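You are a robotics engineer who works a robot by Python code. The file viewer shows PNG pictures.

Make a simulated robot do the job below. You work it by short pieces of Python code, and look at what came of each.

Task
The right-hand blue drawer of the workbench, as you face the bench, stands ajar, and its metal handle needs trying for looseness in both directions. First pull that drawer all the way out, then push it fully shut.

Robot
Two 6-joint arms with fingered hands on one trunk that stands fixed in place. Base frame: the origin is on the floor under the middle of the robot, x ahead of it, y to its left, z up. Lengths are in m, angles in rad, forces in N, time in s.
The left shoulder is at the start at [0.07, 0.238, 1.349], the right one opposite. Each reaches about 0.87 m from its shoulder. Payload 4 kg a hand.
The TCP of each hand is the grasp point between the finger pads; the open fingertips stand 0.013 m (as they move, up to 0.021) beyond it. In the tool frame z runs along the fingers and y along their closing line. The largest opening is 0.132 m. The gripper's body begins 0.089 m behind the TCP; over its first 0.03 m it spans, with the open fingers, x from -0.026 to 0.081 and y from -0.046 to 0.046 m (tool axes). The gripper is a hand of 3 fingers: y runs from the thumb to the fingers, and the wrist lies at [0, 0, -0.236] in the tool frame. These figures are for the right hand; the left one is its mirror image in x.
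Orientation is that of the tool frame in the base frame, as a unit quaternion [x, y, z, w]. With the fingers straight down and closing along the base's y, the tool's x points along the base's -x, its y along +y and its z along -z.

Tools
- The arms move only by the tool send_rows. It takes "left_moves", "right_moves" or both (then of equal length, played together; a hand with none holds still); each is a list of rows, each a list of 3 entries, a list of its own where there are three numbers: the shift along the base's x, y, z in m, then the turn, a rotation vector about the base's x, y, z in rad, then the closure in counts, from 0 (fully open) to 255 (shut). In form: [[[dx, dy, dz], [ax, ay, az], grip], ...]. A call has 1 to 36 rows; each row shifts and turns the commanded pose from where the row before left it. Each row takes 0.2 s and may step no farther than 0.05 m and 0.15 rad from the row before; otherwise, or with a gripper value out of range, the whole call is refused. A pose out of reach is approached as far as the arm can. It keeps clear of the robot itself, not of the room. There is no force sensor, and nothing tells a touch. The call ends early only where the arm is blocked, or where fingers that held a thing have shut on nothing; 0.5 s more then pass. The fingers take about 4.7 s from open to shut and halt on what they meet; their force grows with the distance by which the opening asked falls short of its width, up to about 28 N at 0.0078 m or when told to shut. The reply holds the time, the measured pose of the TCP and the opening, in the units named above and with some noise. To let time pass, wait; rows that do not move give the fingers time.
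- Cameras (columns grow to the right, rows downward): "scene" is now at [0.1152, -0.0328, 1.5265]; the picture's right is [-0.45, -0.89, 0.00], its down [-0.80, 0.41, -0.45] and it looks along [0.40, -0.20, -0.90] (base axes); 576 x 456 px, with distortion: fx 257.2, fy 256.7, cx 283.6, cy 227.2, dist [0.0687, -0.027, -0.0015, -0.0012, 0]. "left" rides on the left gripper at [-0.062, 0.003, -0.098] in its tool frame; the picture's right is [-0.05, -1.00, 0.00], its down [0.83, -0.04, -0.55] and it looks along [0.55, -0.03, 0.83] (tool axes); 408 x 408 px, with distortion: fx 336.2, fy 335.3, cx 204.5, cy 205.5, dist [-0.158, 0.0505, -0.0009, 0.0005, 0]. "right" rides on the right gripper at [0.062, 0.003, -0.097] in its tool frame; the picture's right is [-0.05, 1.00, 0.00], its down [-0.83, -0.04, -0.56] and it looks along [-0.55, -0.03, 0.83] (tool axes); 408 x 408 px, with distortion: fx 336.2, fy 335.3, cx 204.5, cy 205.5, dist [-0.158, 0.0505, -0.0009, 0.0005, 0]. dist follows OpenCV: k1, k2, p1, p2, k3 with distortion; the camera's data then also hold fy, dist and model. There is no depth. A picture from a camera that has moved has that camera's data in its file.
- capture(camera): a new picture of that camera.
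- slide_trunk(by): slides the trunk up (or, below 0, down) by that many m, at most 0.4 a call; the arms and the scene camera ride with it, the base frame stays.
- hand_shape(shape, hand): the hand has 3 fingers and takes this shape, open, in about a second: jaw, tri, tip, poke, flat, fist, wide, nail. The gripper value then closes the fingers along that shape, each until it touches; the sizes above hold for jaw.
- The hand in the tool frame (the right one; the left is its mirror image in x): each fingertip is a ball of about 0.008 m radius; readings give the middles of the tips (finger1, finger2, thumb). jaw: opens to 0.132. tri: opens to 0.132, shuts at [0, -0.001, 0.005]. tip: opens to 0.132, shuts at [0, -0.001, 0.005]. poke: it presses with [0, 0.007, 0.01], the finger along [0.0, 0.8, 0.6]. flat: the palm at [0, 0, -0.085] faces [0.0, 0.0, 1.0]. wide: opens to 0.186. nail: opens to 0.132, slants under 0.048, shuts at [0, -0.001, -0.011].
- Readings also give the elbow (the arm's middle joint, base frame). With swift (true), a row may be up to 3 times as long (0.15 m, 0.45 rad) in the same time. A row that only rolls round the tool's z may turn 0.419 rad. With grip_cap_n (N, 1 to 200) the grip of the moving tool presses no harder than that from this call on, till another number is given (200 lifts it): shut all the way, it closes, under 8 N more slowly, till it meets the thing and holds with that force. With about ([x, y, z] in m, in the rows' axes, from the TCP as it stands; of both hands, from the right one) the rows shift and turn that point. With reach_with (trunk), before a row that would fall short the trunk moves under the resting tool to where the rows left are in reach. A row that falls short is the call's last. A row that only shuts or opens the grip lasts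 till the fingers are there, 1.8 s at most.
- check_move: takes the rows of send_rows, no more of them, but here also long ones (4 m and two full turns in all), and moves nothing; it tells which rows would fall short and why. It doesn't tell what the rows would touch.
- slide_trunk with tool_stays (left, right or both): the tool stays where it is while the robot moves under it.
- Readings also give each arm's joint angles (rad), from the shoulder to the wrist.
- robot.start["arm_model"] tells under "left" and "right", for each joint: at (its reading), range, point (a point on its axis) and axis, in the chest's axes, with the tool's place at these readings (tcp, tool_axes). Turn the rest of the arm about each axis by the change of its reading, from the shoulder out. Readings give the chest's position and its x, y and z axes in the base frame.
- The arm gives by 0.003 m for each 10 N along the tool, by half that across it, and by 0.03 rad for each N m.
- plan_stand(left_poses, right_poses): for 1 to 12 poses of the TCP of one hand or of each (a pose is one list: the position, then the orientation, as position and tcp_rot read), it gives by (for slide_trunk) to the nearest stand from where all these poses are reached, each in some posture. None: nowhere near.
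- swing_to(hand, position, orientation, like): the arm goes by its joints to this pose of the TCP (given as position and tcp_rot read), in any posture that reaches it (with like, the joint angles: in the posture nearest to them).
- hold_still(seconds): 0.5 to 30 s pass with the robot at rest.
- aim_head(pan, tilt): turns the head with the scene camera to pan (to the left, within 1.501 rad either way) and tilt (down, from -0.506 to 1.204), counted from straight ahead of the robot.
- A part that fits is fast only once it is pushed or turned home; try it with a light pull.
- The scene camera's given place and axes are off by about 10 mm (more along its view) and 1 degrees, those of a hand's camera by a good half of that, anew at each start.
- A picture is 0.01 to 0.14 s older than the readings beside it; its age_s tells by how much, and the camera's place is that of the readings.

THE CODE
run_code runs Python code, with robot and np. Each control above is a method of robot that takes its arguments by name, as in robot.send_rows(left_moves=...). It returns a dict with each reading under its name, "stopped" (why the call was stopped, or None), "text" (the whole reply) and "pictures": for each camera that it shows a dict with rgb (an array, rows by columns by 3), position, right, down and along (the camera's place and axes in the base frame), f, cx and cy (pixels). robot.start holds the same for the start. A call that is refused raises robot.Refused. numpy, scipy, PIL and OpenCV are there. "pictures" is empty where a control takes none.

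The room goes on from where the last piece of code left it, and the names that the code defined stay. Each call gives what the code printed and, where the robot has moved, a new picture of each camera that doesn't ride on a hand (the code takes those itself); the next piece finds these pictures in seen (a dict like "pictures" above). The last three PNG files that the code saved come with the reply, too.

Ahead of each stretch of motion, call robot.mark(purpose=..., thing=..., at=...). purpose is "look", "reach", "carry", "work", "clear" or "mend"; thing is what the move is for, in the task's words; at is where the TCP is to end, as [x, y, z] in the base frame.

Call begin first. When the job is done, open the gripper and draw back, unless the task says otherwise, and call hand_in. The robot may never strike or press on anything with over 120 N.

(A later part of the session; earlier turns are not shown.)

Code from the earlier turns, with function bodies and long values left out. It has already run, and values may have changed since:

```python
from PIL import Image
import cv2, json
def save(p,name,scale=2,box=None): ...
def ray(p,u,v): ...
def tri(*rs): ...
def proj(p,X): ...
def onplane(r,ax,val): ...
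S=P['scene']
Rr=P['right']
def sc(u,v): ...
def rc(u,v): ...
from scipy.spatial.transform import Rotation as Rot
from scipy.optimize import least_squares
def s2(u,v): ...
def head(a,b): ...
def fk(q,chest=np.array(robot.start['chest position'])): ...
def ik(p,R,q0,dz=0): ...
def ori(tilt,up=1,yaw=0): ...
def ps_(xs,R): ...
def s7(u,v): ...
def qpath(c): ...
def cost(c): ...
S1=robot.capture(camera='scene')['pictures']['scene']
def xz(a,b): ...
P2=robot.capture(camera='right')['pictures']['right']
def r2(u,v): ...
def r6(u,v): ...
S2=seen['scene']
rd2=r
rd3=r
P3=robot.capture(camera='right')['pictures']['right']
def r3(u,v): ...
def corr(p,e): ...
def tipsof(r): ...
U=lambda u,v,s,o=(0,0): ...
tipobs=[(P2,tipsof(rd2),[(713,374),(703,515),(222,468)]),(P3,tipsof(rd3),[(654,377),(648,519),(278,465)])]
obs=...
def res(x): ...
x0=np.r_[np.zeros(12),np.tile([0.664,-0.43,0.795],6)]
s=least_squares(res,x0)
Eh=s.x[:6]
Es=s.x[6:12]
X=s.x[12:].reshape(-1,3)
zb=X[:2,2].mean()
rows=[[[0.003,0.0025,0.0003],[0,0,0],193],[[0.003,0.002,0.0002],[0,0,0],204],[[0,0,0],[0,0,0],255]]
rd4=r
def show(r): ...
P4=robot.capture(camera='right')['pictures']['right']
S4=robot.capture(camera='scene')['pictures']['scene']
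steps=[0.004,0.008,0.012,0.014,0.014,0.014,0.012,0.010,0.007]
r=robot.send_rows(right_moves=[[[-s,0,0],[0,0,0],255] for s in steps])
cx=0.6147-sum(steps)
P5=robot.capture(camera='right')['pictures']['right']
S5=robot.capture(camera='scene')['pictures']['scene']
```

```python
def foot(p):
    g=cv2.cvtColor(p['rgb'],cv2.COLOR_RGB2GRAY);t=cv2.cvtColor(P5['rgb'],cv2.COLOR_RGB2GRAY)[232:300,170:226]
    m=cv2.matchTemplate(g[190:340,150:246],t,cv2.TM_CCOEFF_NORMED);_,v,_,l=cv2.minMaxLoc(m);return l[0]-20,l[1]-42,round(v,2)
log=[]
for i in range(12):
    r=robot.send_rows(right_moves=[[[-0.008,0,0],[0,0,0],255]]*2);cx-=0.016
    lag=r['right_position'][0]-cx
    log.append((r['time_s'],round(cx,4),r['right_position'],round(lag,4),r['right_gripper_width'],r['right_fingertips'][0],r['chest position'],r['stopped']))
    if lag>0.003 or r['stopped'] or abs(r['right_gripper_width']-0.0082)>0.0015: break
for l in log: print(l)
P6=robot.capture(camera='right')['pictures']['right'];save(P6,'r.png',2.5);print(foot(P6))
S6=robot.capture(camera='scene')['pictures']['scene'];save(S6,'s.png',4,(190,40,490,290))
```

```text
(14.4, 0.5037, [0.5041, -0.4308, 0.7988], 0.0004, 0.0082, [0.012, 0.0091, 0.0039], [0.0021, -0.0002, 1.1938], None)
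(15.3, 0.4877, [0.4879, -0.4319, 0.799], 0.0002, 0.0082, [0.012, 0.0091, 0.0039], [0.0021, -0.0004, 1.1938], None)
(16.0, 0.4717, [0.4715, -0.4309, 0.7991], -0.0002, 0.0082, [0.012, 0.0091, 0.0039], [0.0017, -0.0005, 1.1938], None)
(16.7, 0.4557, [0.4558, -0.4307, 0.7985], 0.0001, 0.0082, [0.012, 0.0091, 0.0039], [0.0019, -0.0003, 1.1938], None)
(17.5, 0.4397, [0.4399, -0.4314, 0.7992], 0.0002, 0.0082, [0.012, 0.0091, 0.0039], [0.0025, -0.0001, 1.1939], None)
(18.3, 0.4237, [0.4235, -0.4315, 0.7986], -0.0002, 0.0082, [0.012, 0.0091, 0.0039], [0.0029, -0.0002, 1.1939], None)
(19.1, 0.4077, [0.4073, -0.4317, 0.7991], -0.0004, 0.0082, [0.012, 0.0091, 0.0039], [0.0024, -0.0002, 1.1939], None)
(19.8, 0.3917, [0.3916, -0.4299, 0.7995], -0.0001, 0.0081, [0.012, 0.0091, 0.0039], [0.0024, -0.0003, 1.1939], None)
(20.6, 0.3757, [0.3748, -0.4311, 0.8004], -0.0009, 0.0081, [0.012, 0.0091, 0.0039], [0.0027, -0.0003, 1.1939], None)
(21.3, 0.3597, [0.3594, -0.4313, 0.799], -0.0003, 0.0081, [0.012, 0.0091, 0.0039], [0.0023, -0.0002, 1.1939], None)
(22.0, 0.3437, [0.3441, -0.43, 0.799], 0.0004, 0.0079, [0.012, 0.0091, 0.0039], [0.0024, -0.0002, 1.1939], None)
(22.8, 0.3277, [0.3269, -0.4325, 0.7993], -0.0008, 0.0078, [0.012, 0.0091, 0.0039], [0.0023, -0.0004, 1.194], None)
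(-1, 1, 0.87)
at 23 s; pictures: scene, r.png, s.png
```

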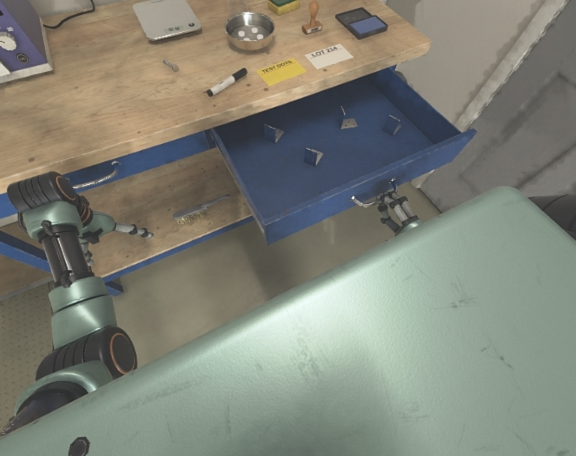

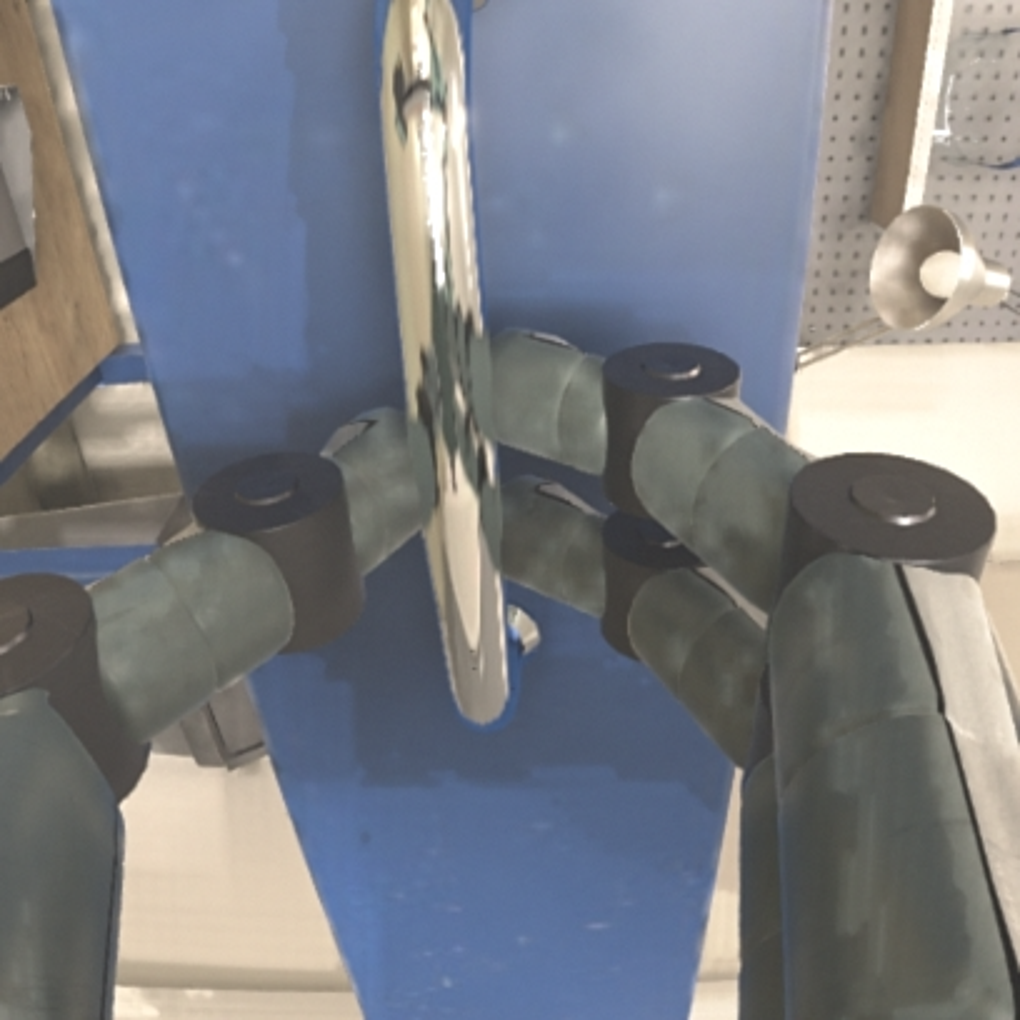

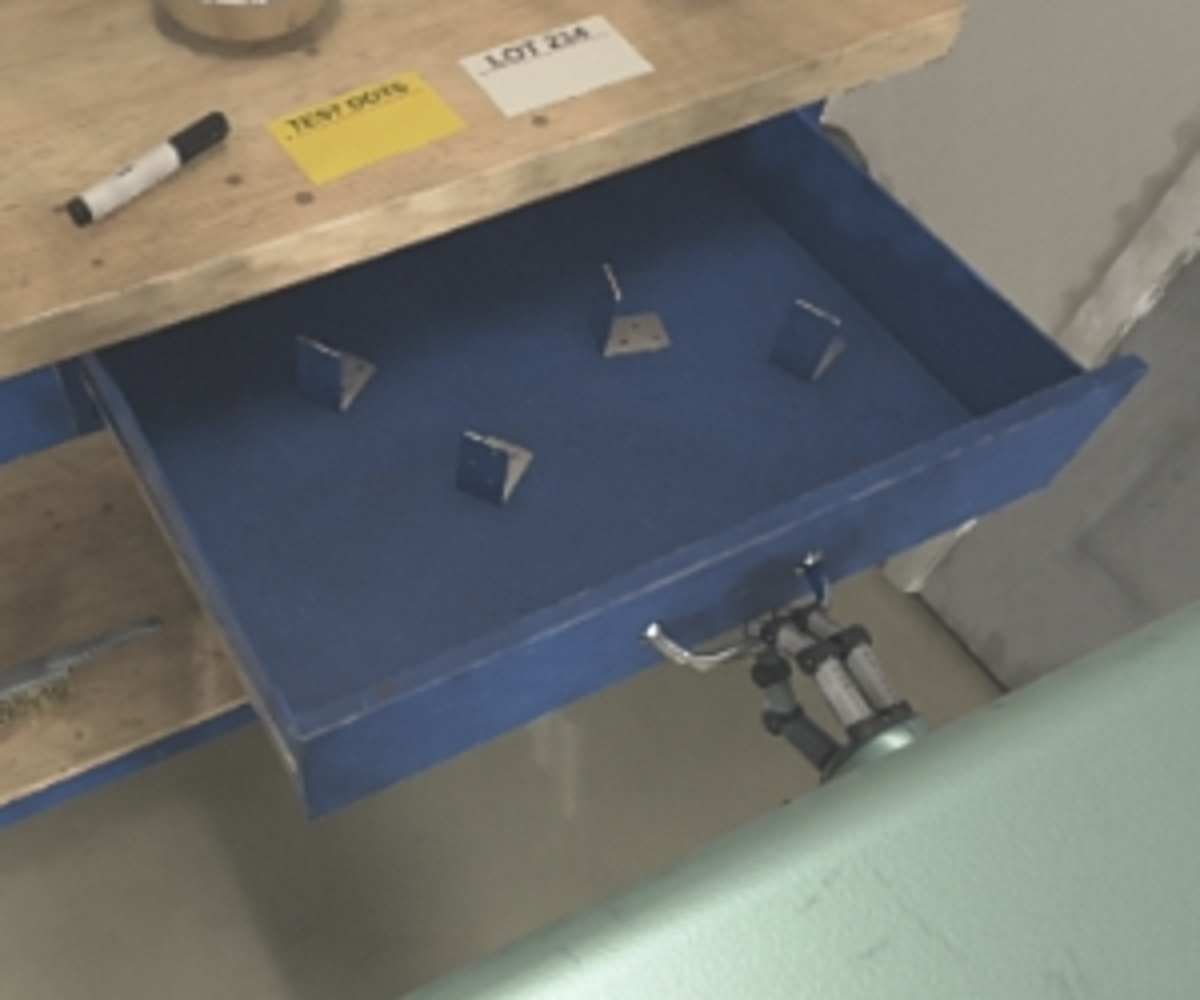

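```python
show(r)
c=robot.check_move(right_moves=[[[-0.012,0,0],[0,0,0],255]]*8);print(c['text'])
log=[]
for i in range(3):
    r=robot.send_rows(right_moves=[[[-0.006,0,0],[0,0,0],255]]*2);cx-=0.012
    lag=r['right_position'][0]-cx
    log.append((r['time_s'],round(cx,4),r['right_position'],round(lag,4),r['right_gripper_width'],r['right_fingertips'][0],r['chest position'],r['stopped']))
    if lag>0.003 or r['stopped'] or abs(r['right_gripper_width']-0.008)>0.0015: break
for l in log: print(l)
show(r)
P7=robot.capture(camera='right')['pictures']['right'];save(P7,'r.png',2.5);print(foot(P7))
S7=robot.capture(camera='scene')['pictures']['scene'];save(S7,'s.png',4,(190,40,490,290))
```

```text
t 22.8 stopped None pos [0.3269, -0.4325, 0.7993] rot [0.5, 0.5, 0.501, 0.499] w 0.0078 tips [[0.012, 0.0091, 0.0039], [-0.0119, 0.0089, 0.0039], [0.0005, -0.0109, 0.0027]] q [-1.007, 0.784, 0.0, 1.815, 0.918, 0.846, -0.227] chest [0.0023, -0.0004, 1.194]
right hand would fall short: row 6, 7, 8 (row 6: joint 1 at its end (1 is at the shoulder); short by 0.008 m and 0.0 rad; the last pose is in reach with the trunk moved by 0.05 m; with reach_with the robot looks for a place from which the rows are in reach)
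right fingertips at the last pose, as now bent (base frame): [[0.234, -0.419, 0.808], [0.234, -0.443, 0.808], [0.233, -0.431, 0.788]]
(23.5, 0.3157, [0.3164, -0.4319, 0.7995], 0.0007, 0.0078, [0.012, 0.0091, 0.0039], [0.0023, -0.0006, 1.194], None)
(24.3, 0.3037, [0.3047, -0.4312, 0.7999], 0.001, 0.0078, [0.012, 0.0091, 0.0039], [0.0024, -0.0005, 1.1939], None)
(25.0, 0.2917, [0.2995, -0.4309, 0.8002], 0.0078, 0.0071, [0.0124, 0.0088, 0.0049], [0.0042, -0.002, 1.1936], None)
t 25.0 stopped None pos [0.2995, -0.4309, 0.8002] rot [0.5, 0.5, 0.501, 0.499] w 0.0071 tips [[0.0124, 0.0088, 0.0049], [-0.0118, 0.0093, 0.0049], [0.0005, -0.0109, 0.0027]] q [-1.087, 0.785, 0.0, 1.815, 0.897, 0.929, -0.211] chest [0.0042, -0.002, 1.1936]
(-1, -1, 0.85)
at 25 s; pictures: scene, r.png, s.png
```

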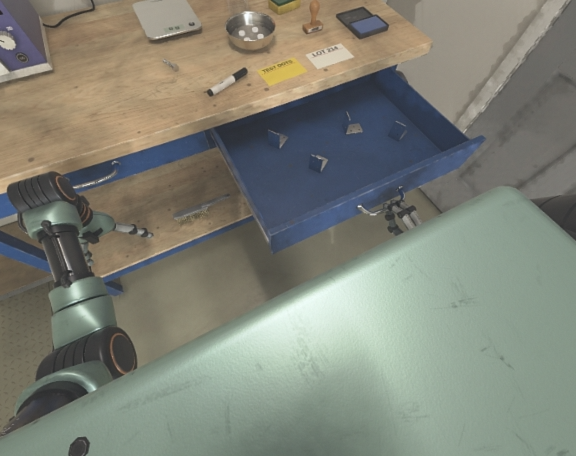

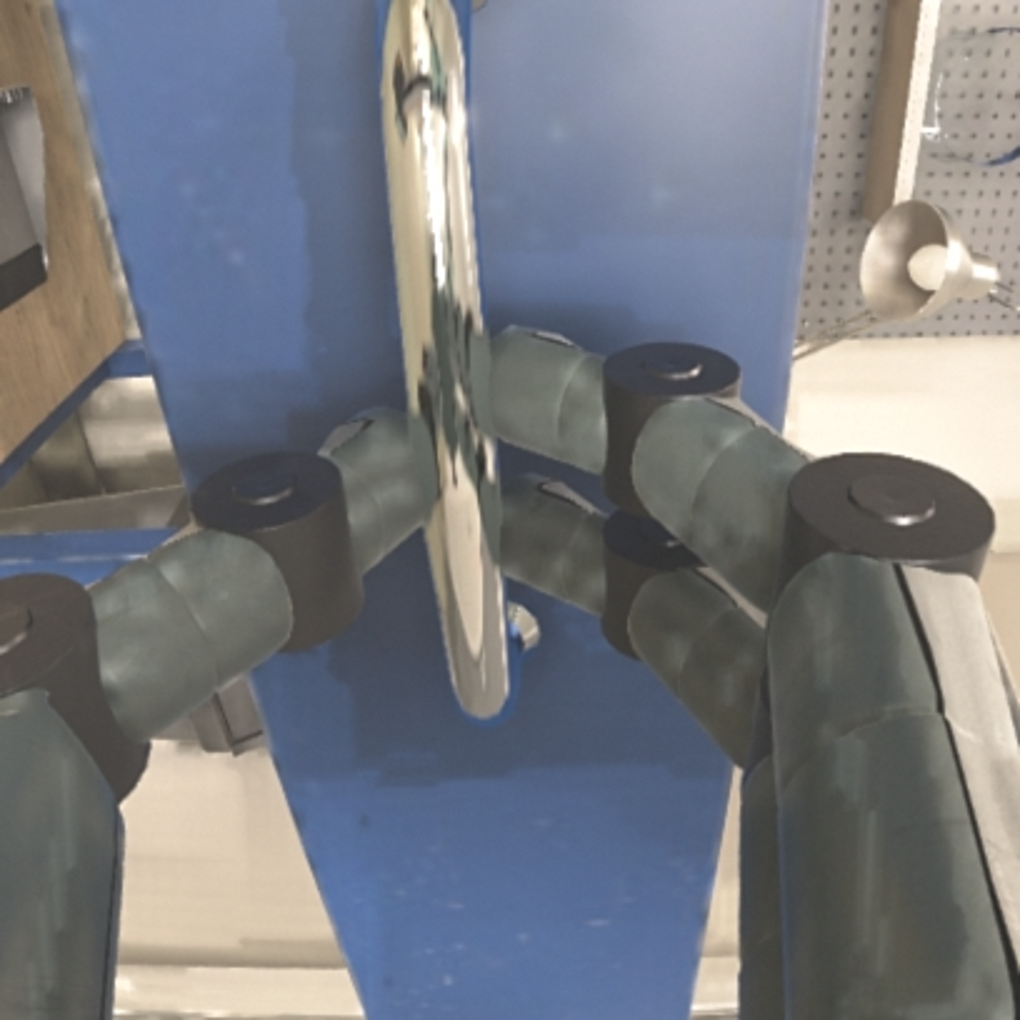

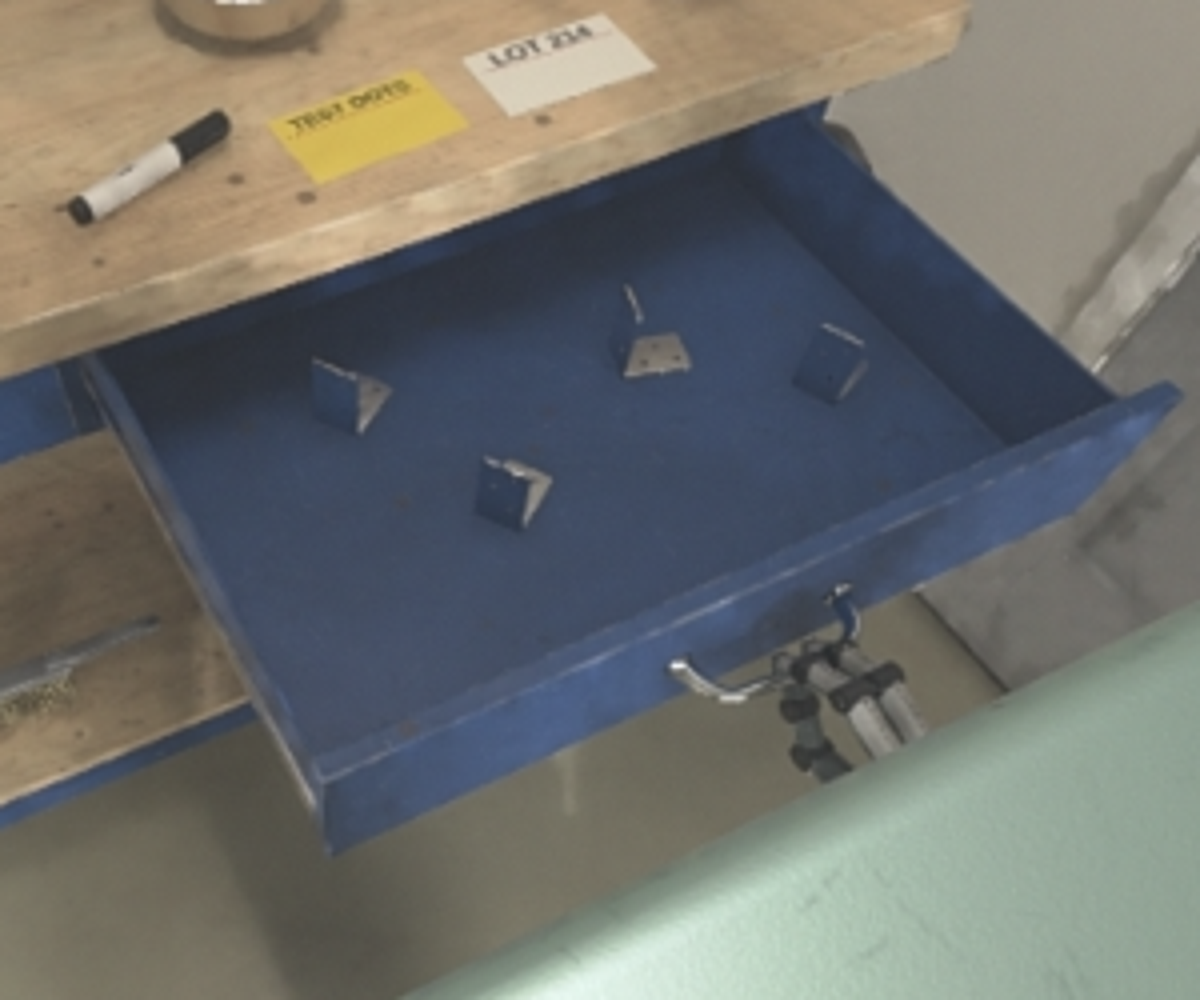

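```python
print('back wall',onplane(ray(corr(S7,Es),*U(722,165,4,(190,40))),2,0.75))
r=robot.send_rows(right_moves=[[[-0.004,0,0],[0,0,0],255]]);cx-=0.004
show(r);print('cmd',cx,'lag',r['right_position'][0]-cx)
P8=robot.capture(camera='right')['pictures']['right'];save(P8,'r.png',2.5);print(foot(P8))
S8=robot.capture(camera='scene')['pictures']['scene'];save(S8,'s.png',4,(190,40,490,290))
```

```text
back wall [ 0.7923 -0.7304  0.75  ]
t 25.5 stopped None pos [0.2975, -0.4313, 0.799] rot [0.5, 0.5, 0.502, 0.499] w 0.0063 tips [[0.0124, 0.0088, 0.0049], [-0.0118, 0.0093, 0.0049], [-0.0003, -0.0124, 0.0033]] q [-1.093, 0.785, 0.0, 1.817, 0.895, 0.934, -0.209] chest [0.0059, -0.0019, 1.1942]
cmd 0.28769999999999984 lag 0.009800000000000142
(-1, -2, 0.86)
at 26 s; pictures: scene, r.png, s.png
```

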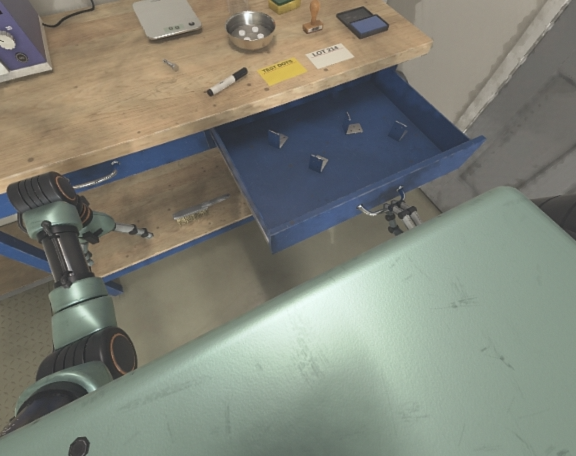

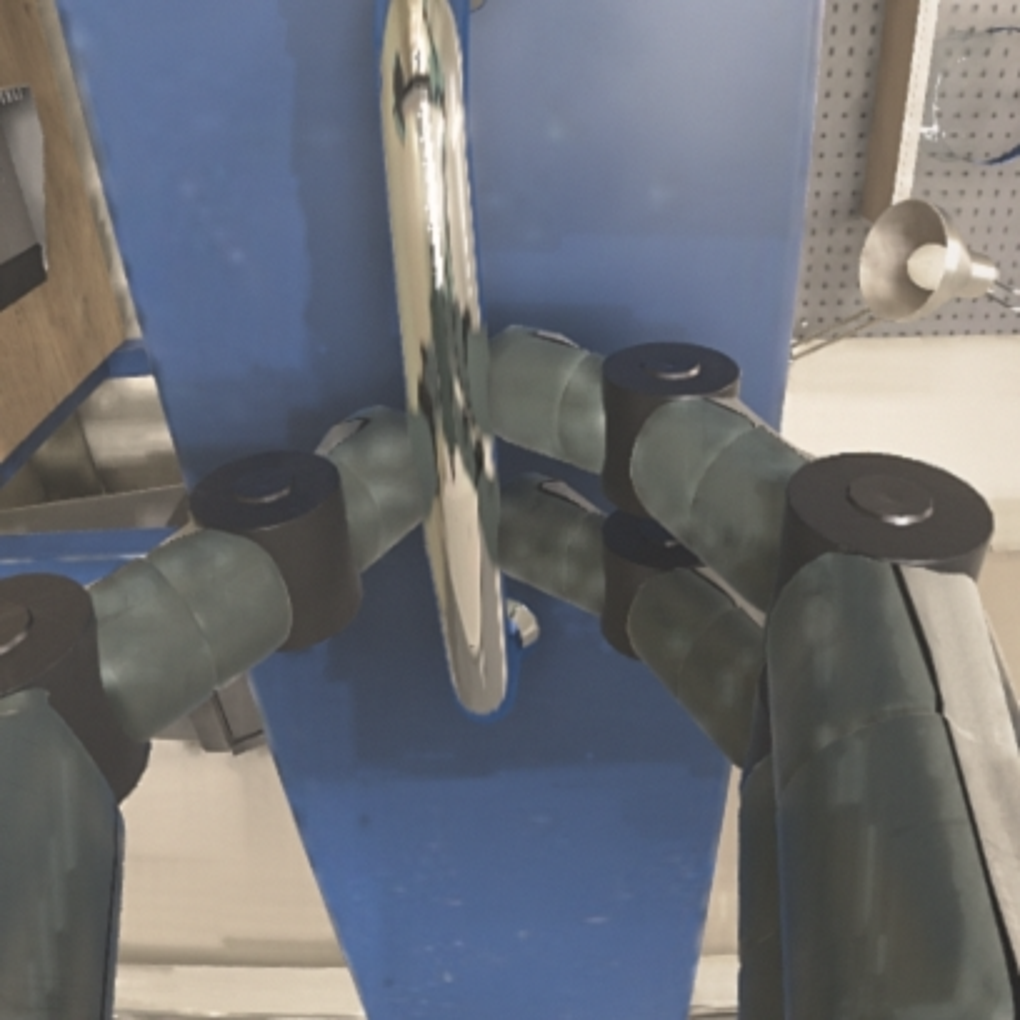

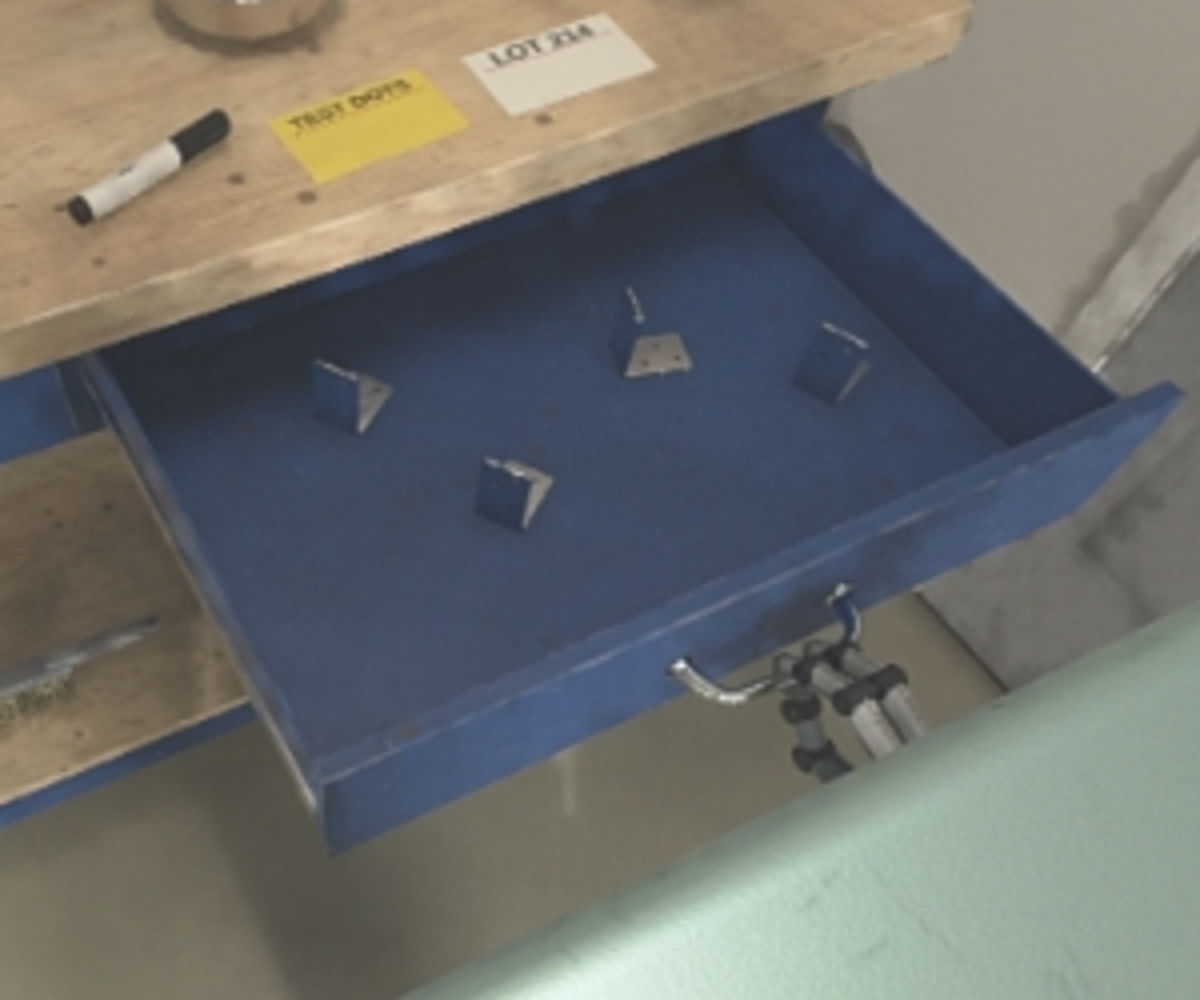

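```python
robot.mark(purpose="work",thing="right-hand blue drawer: push it fully shut by its metal handle",at=[0.717,-0.430,0.798])
w=np.r_[0.25,0.45,0.65,0.85,np.ones(17),0.85,0.7,0.55,0.4,0.3,0.25];steps=w/w.sum()*(0.706-cx)
r=robot.send_rows(right_moves=[[[float(s),0,0],[0,0,0],255] for s in steps]);cx+=steps.sum()
show(r);print('cmd',cx,'lag',cx-r['right_position'][0],steps.max())
P9=robot.capture(camera='right')['pictures']['right'];save(P9,'r.png',2.5);print(foot(P9))
S9=robot.capture(camera='scene')['pictures']['scene'];save(S9,'s.png',4,(130,40,430,220))
```

```text
t 31.3 stopped None pos [0.7035, -0.4302, 0.8002] rot [0.5, 0.5, 0.5, 0.499] w 0.0 tips [[0.0118, 0.0004, 0.0038], [-0.0122, -0.0002, 0.0024], [-0.0002, -0.0012, 0.0007]] q [0.269, 0.38, 0.0, 0.981, -0.295, 0.354, 0.648] chest [0.0017, -0.0009, 1.1947]
cmd 0.706 lag 0.0024999999999999467 0.018800000000000008
(-3, 38, 0.66)
at 31 s; pictures: scene, r.png, s.png
```

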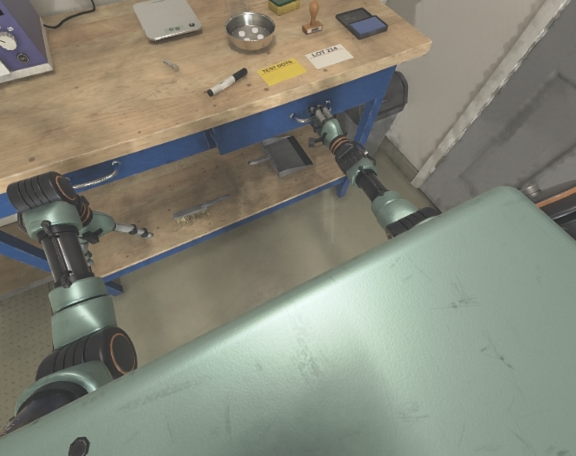

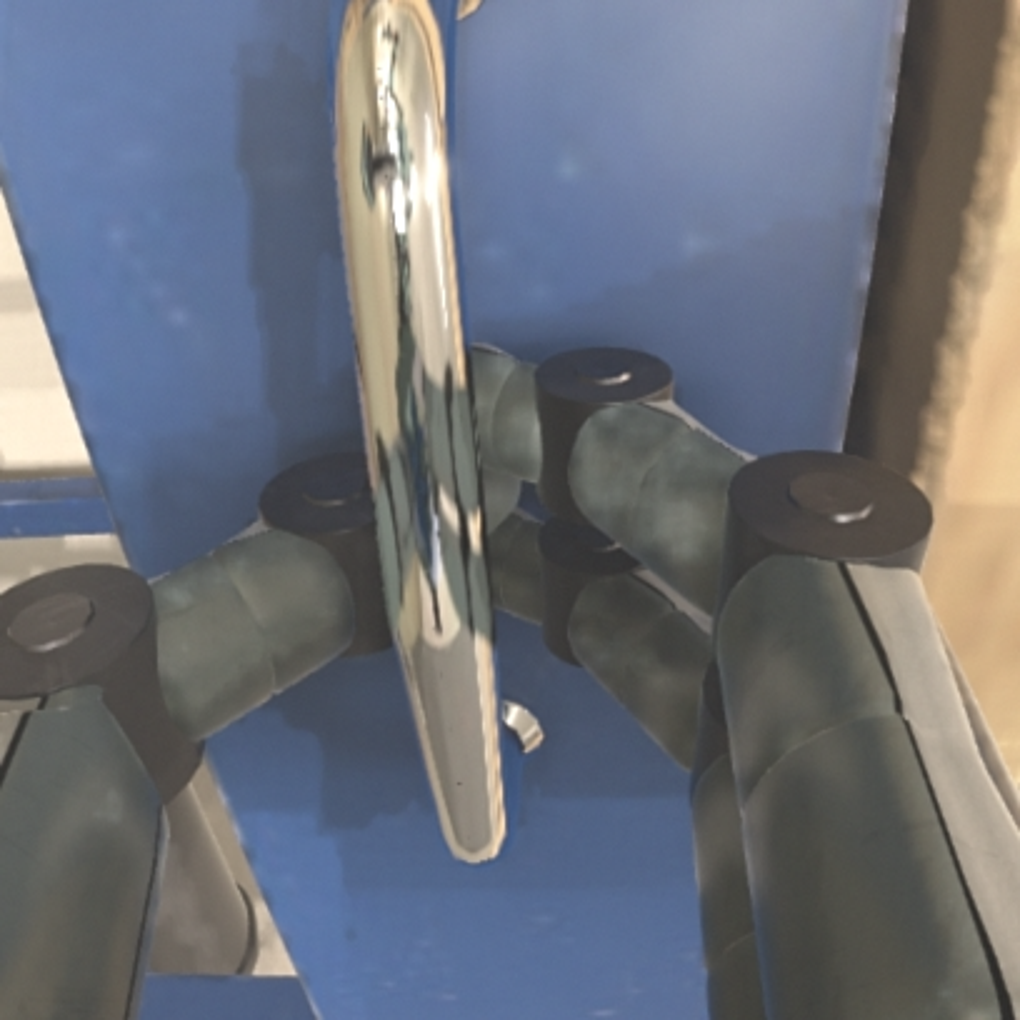

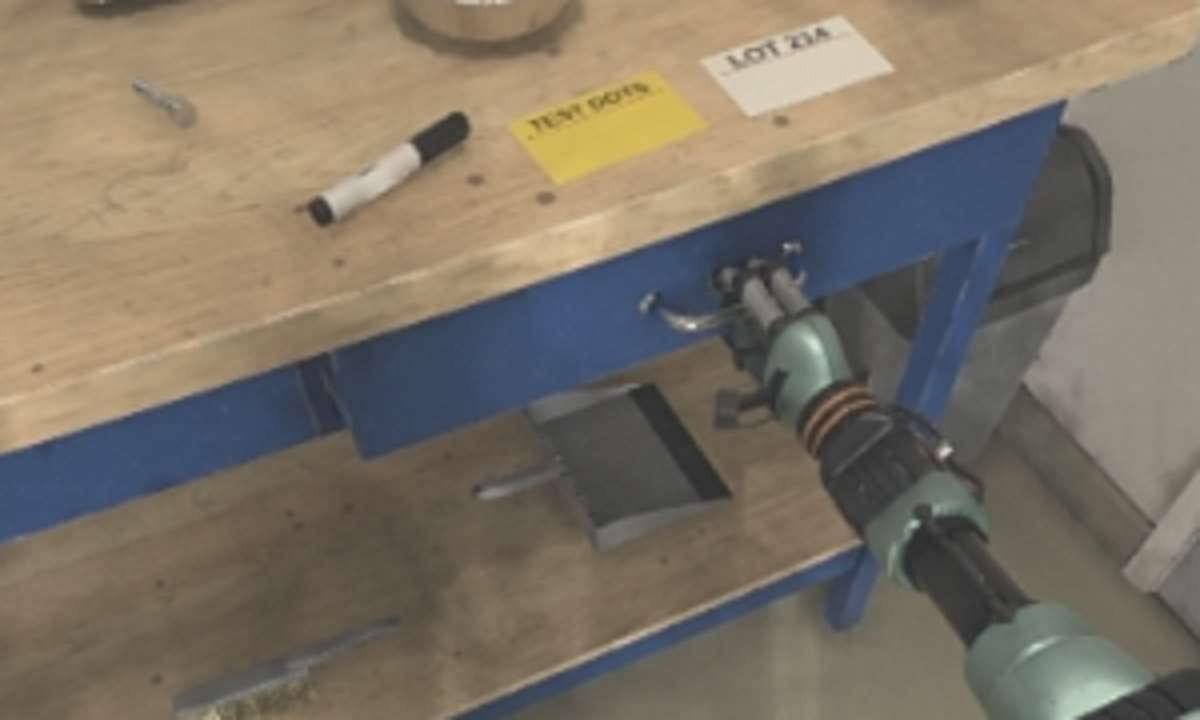

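```python
rd9=r
def rel(p,r):
    q=corr(p,Eh);q['position']=q['position']-np.array([r['right_position'][0],0,0]);return q
A=corr(P4,Eh);B=corr(P9,Eh)
xf=0.655
for a,b in (((562,133),(568,168)),((668,195),(692,243)),((238,257),(178,316)),((190,189),(118,236)),((540,824),(545,918))):
    Xa=onplane(ray(A,*U(*a,2.5)),0,xf)
    s=least_squares(lambda d:proj(B,Xa+[d[0],0,0])[0]-U(*b,2.5),[0.06]);print(Xa,s.x,s.fun,'slip',r['right_position'][0]-rd4['right_position'][0]-s.x[0])
Sc=corr(S9,Es)
print('right drawer bottom',onplane(ray(Sc,*U(364,461,4,(130,40))),2,0.739),'left drawer bottom',onplane(ray(Sc,*U(316,436,4,(130,40))),2,0.739),onplane(ray(Sc,*U(10,541,4,(130,40))),2,0.739))
```

```text
[ 0.655  -0.3908  0.8144] [0.0528] [ 2.0271 -0.7107] slip 0.035530026104482235
[ 0.655  -0.4012  0.8318] [0.0574] [ 3.7375 -2.8476] slip 0.030895225778041303
[ 0.655  -0.4084  0.7584] [0.0569] [-1.5435 -1.5528] slip 0.031355130392776834
[ 0.655  -0.3963  0.7523] [0.0575] [-1.5988 -2.5177] slip 0.030817828455803498
[ 0.655  -0.5648  0.8075] [0.058] [-1.3407  0.0375] slip 0.030277044118780072
right drawer bottom [ 0.7146 -0.1125  0.739 ] left drawer bottom [ 0.7549 -0.0873  0.739 ] [0.751  0.1503 0.739 ]
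at 31 s; pictures: none, as the robot has not moved
```

```python
robot.mark(purpose="mend",thing="metal handle of the right-hand blue drawer: grip it anew after it slid in the fingers",at=[0.666,-0.430,0.799])
rows=[[[-0.005,0,0],[0,0,0],245],[[0,0,0],[0,0,0],203]]+[[[-s,0,0],[0,0,0],203] for s in (0.008,0.012,0.010,0.005)]
r=robot.send_rows(right_moves=rows);cx-=0.040;show(r)
Pa=robot.capture(camera='right')['pictures']['right'];save(Pa,'ra.png',2.5);ft=foot(Pa);print(ft)
if not r['stopped'] and -16<=ft[1]<=-5:
    r=robot.send_rows(right_moves=[[[0,0,0],[0,0,0],255]]);show(r)
    P10=robot.capture(camera='right')['pictures']['right'];save(P10,'r.png',2.5);print(foot(P10))
```

```text
t 33.6 stopped None pos [0.6639, -0.4306, 0.7991] rot [0.501, 0.501, 0.5, 0.498] w 0.0276 tips [[0.0119, 0.0218, 0.0044], [-0.0114, 0.0231, 0.005], [0.0002, -0.0215, 0.0039]] q [0.117, 0.421, 0.0, 1.168, -0.168, 0.302, 0.581] chest [0.003, -0.0005, 1.1933]
(-1, -11, 0.88)
t 35.5 stopped None pos [0.6634, -0.4307, 0.7988] rot [0.501, 0.501, 0.5, 0.499] w 0.0066 tips [[0.0117, 0.0094, 0.0048], [-0.0123, 0.0082, 0.0048], [0.0002, -0.0109, 0.0023]] q [0.115, 0.421, 0.0, 1.166, -0.166, 0.304, 0.578] chest [0.003, -0.0005, 1.1933]
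(0, -11, 0.81)
at 35 s; pictures: scene, ra.png, r.png
```

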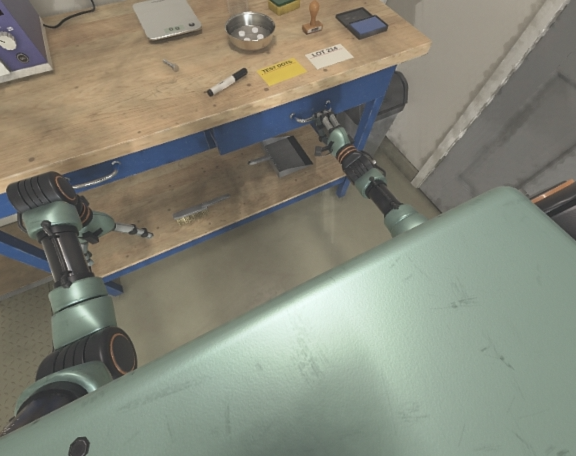

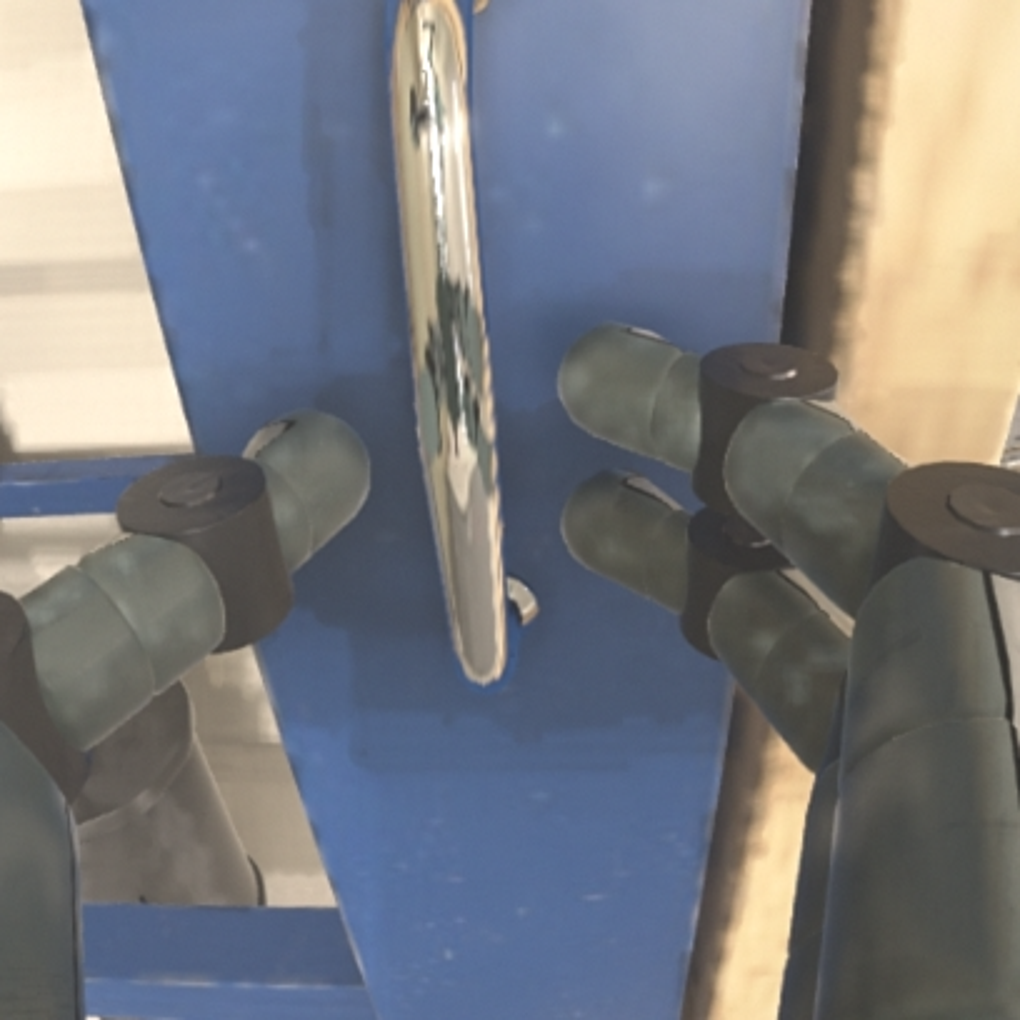

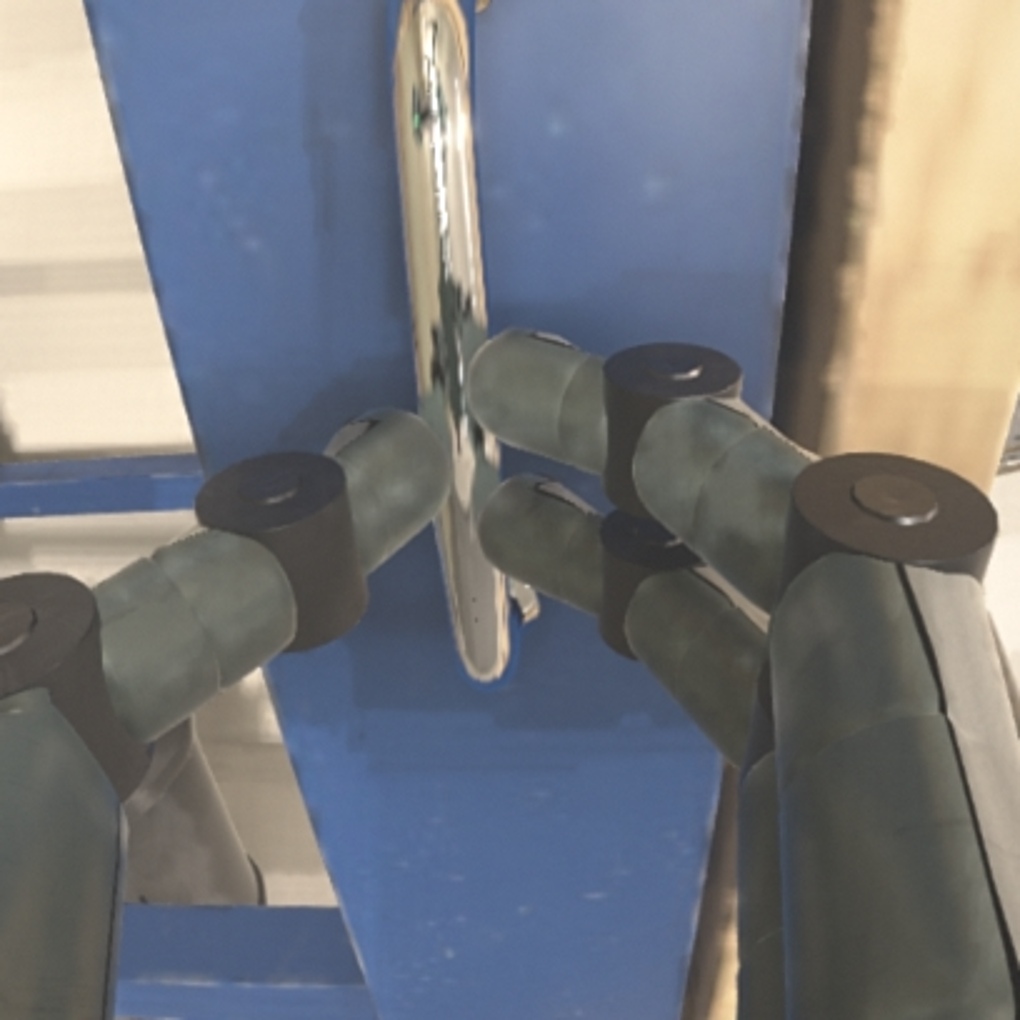

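```python
robot.mark(purpose="work",thing="right-hand blue drawer: push it fully shut by its metal handle",at=[0.705,-0.430,0.799])
cx=0.6639
steps=[0.004,0.007,0.008,0.008,0.007,0.005,0.004,0.003]
r=robot.send_rows(right_moves=[[[s,0,0],[0,0,0],255] for s in steps]);cx+=sum(steps)
show(r);print('cmd',cx,'lag',cx-r['right_position'][0])
P11=robot.capture(camera='right')['pictures']['right'];save(P11,'r.png',2.5);print(foot(P11))
S11=robot.capture(camera='scene')['pictures']['scene'];save(S11,'s.png',4,(130,40,430,220))
```

```text
t 37.4 stopped None pos [0.7024, -0.4307, 0.7974] rot [0.5, 0.501, 0.5, 0.499] w 0.0065 tips [[0.0122, 0.0098, 0.0039], [-0.0121, 0.0072, 0.0044], [0.0, -0.0093, 0.0017]] q [0.284, 0.377, 0.0, 0.956, -0.309, 0.361, 0.653] chest [-0.0014, -0.0009, 1.193]
cmd 0.7099000000000001 lag 0.007500000000000062
(-1, -14, 0.6)
at 37 s; pictures: scene, r.png, s.png
```

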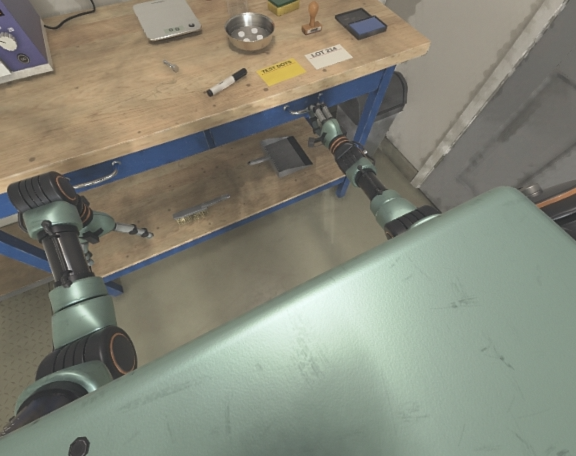

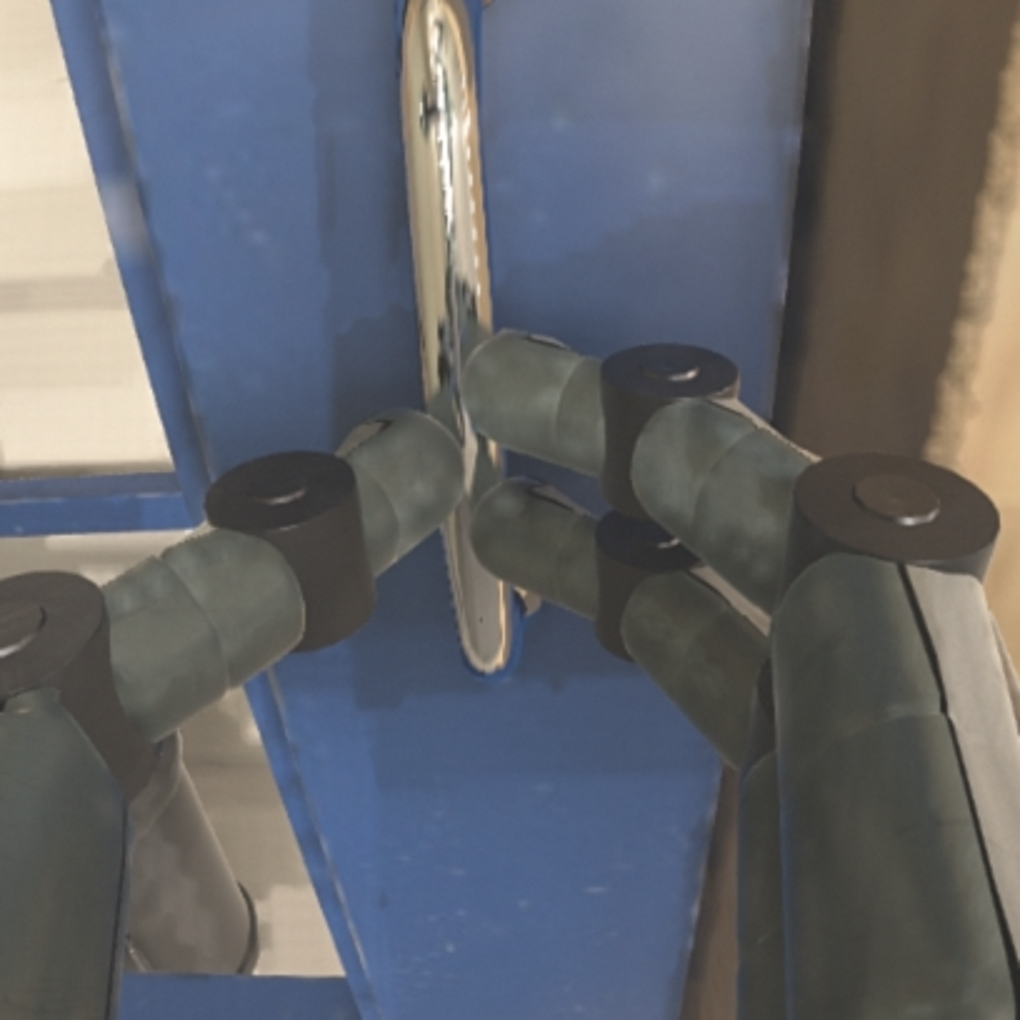

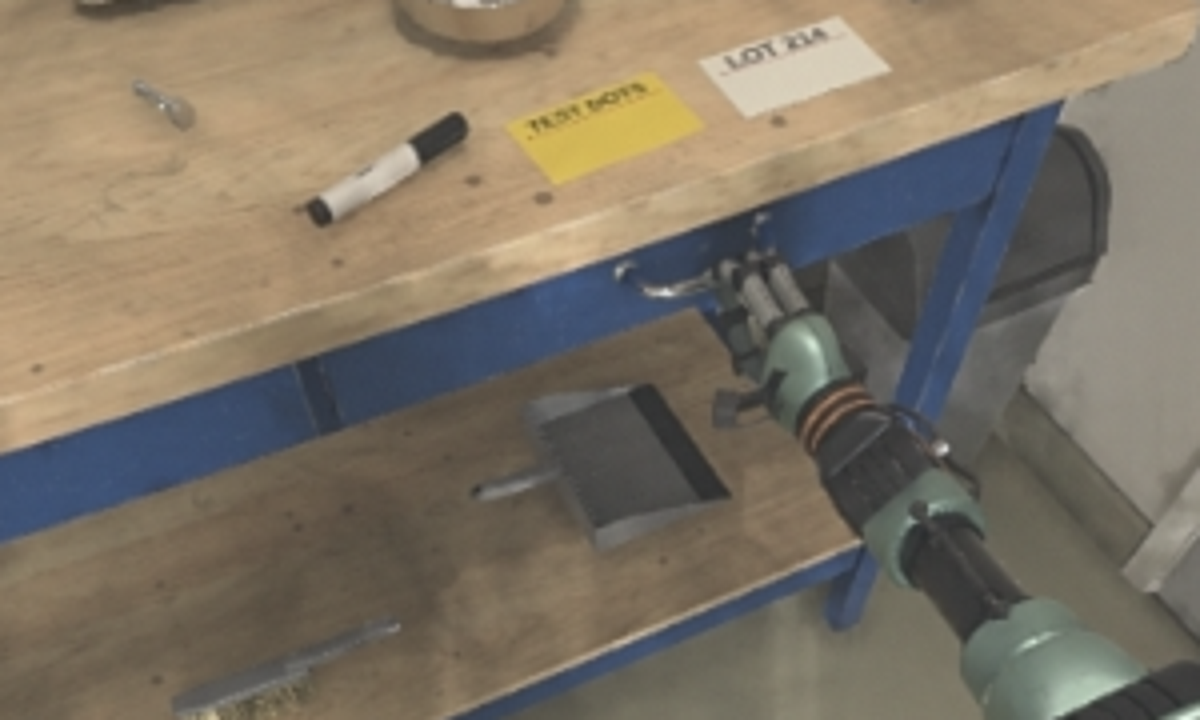

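```python
robot.mark(purpose="clear",thing="metal handle of the right-hand blue drawer",at=[0.53,-0.430,0.799])
rows=[[[-0.005,0,0],[0,0,0],245],[[0,0,0],[0,0,0],200]]
st=[0.005,0.009,0.012,0.014,0.014,0.014,0.014,0.014,0.014,0.013,0.012,0.011,0.009,0.008,0.006,0.004,0.002]
rows+=[[[-s,0,0],[0,0,0],int(g)] for s,g in zip(st,np.linspace(192,0,len(st)))]
r=robot.send_rows(right_moves=rows);show(r)
P12=robot.capture(camera='right')['pictures']['right'];save(P12,'r.png',2.5)
S12=robot.capture(camera='scene')['pictures']['scene'];save(S12,'s.png',4,(130,40,430,220))
Image.fromarray(np.vstack([S1['rgb'][:260],S12['rgb'][:260]])).resize((1152,1040),Image.BICUBIC).save('cmp.png')
```

```text
t 42.5 stopped None pos [0.529, -0.4311, 0.7994] rot [0.501, 0.5, 0.5, 0.499] w 0.1316 tips [[0.0115, 0.0752, 0.0056], [-0.0122, 0.075, 0.0055], [-0.0005, -0.0755, 0.0042]] q [-0.358, 0.588, 0.0, 1.578, 0.592, 0.353, -0.003] chest [0.0023, -0.0013, 1.1941]
at 42 s; pictures: scene, r.png, s.png, cmp.png
```

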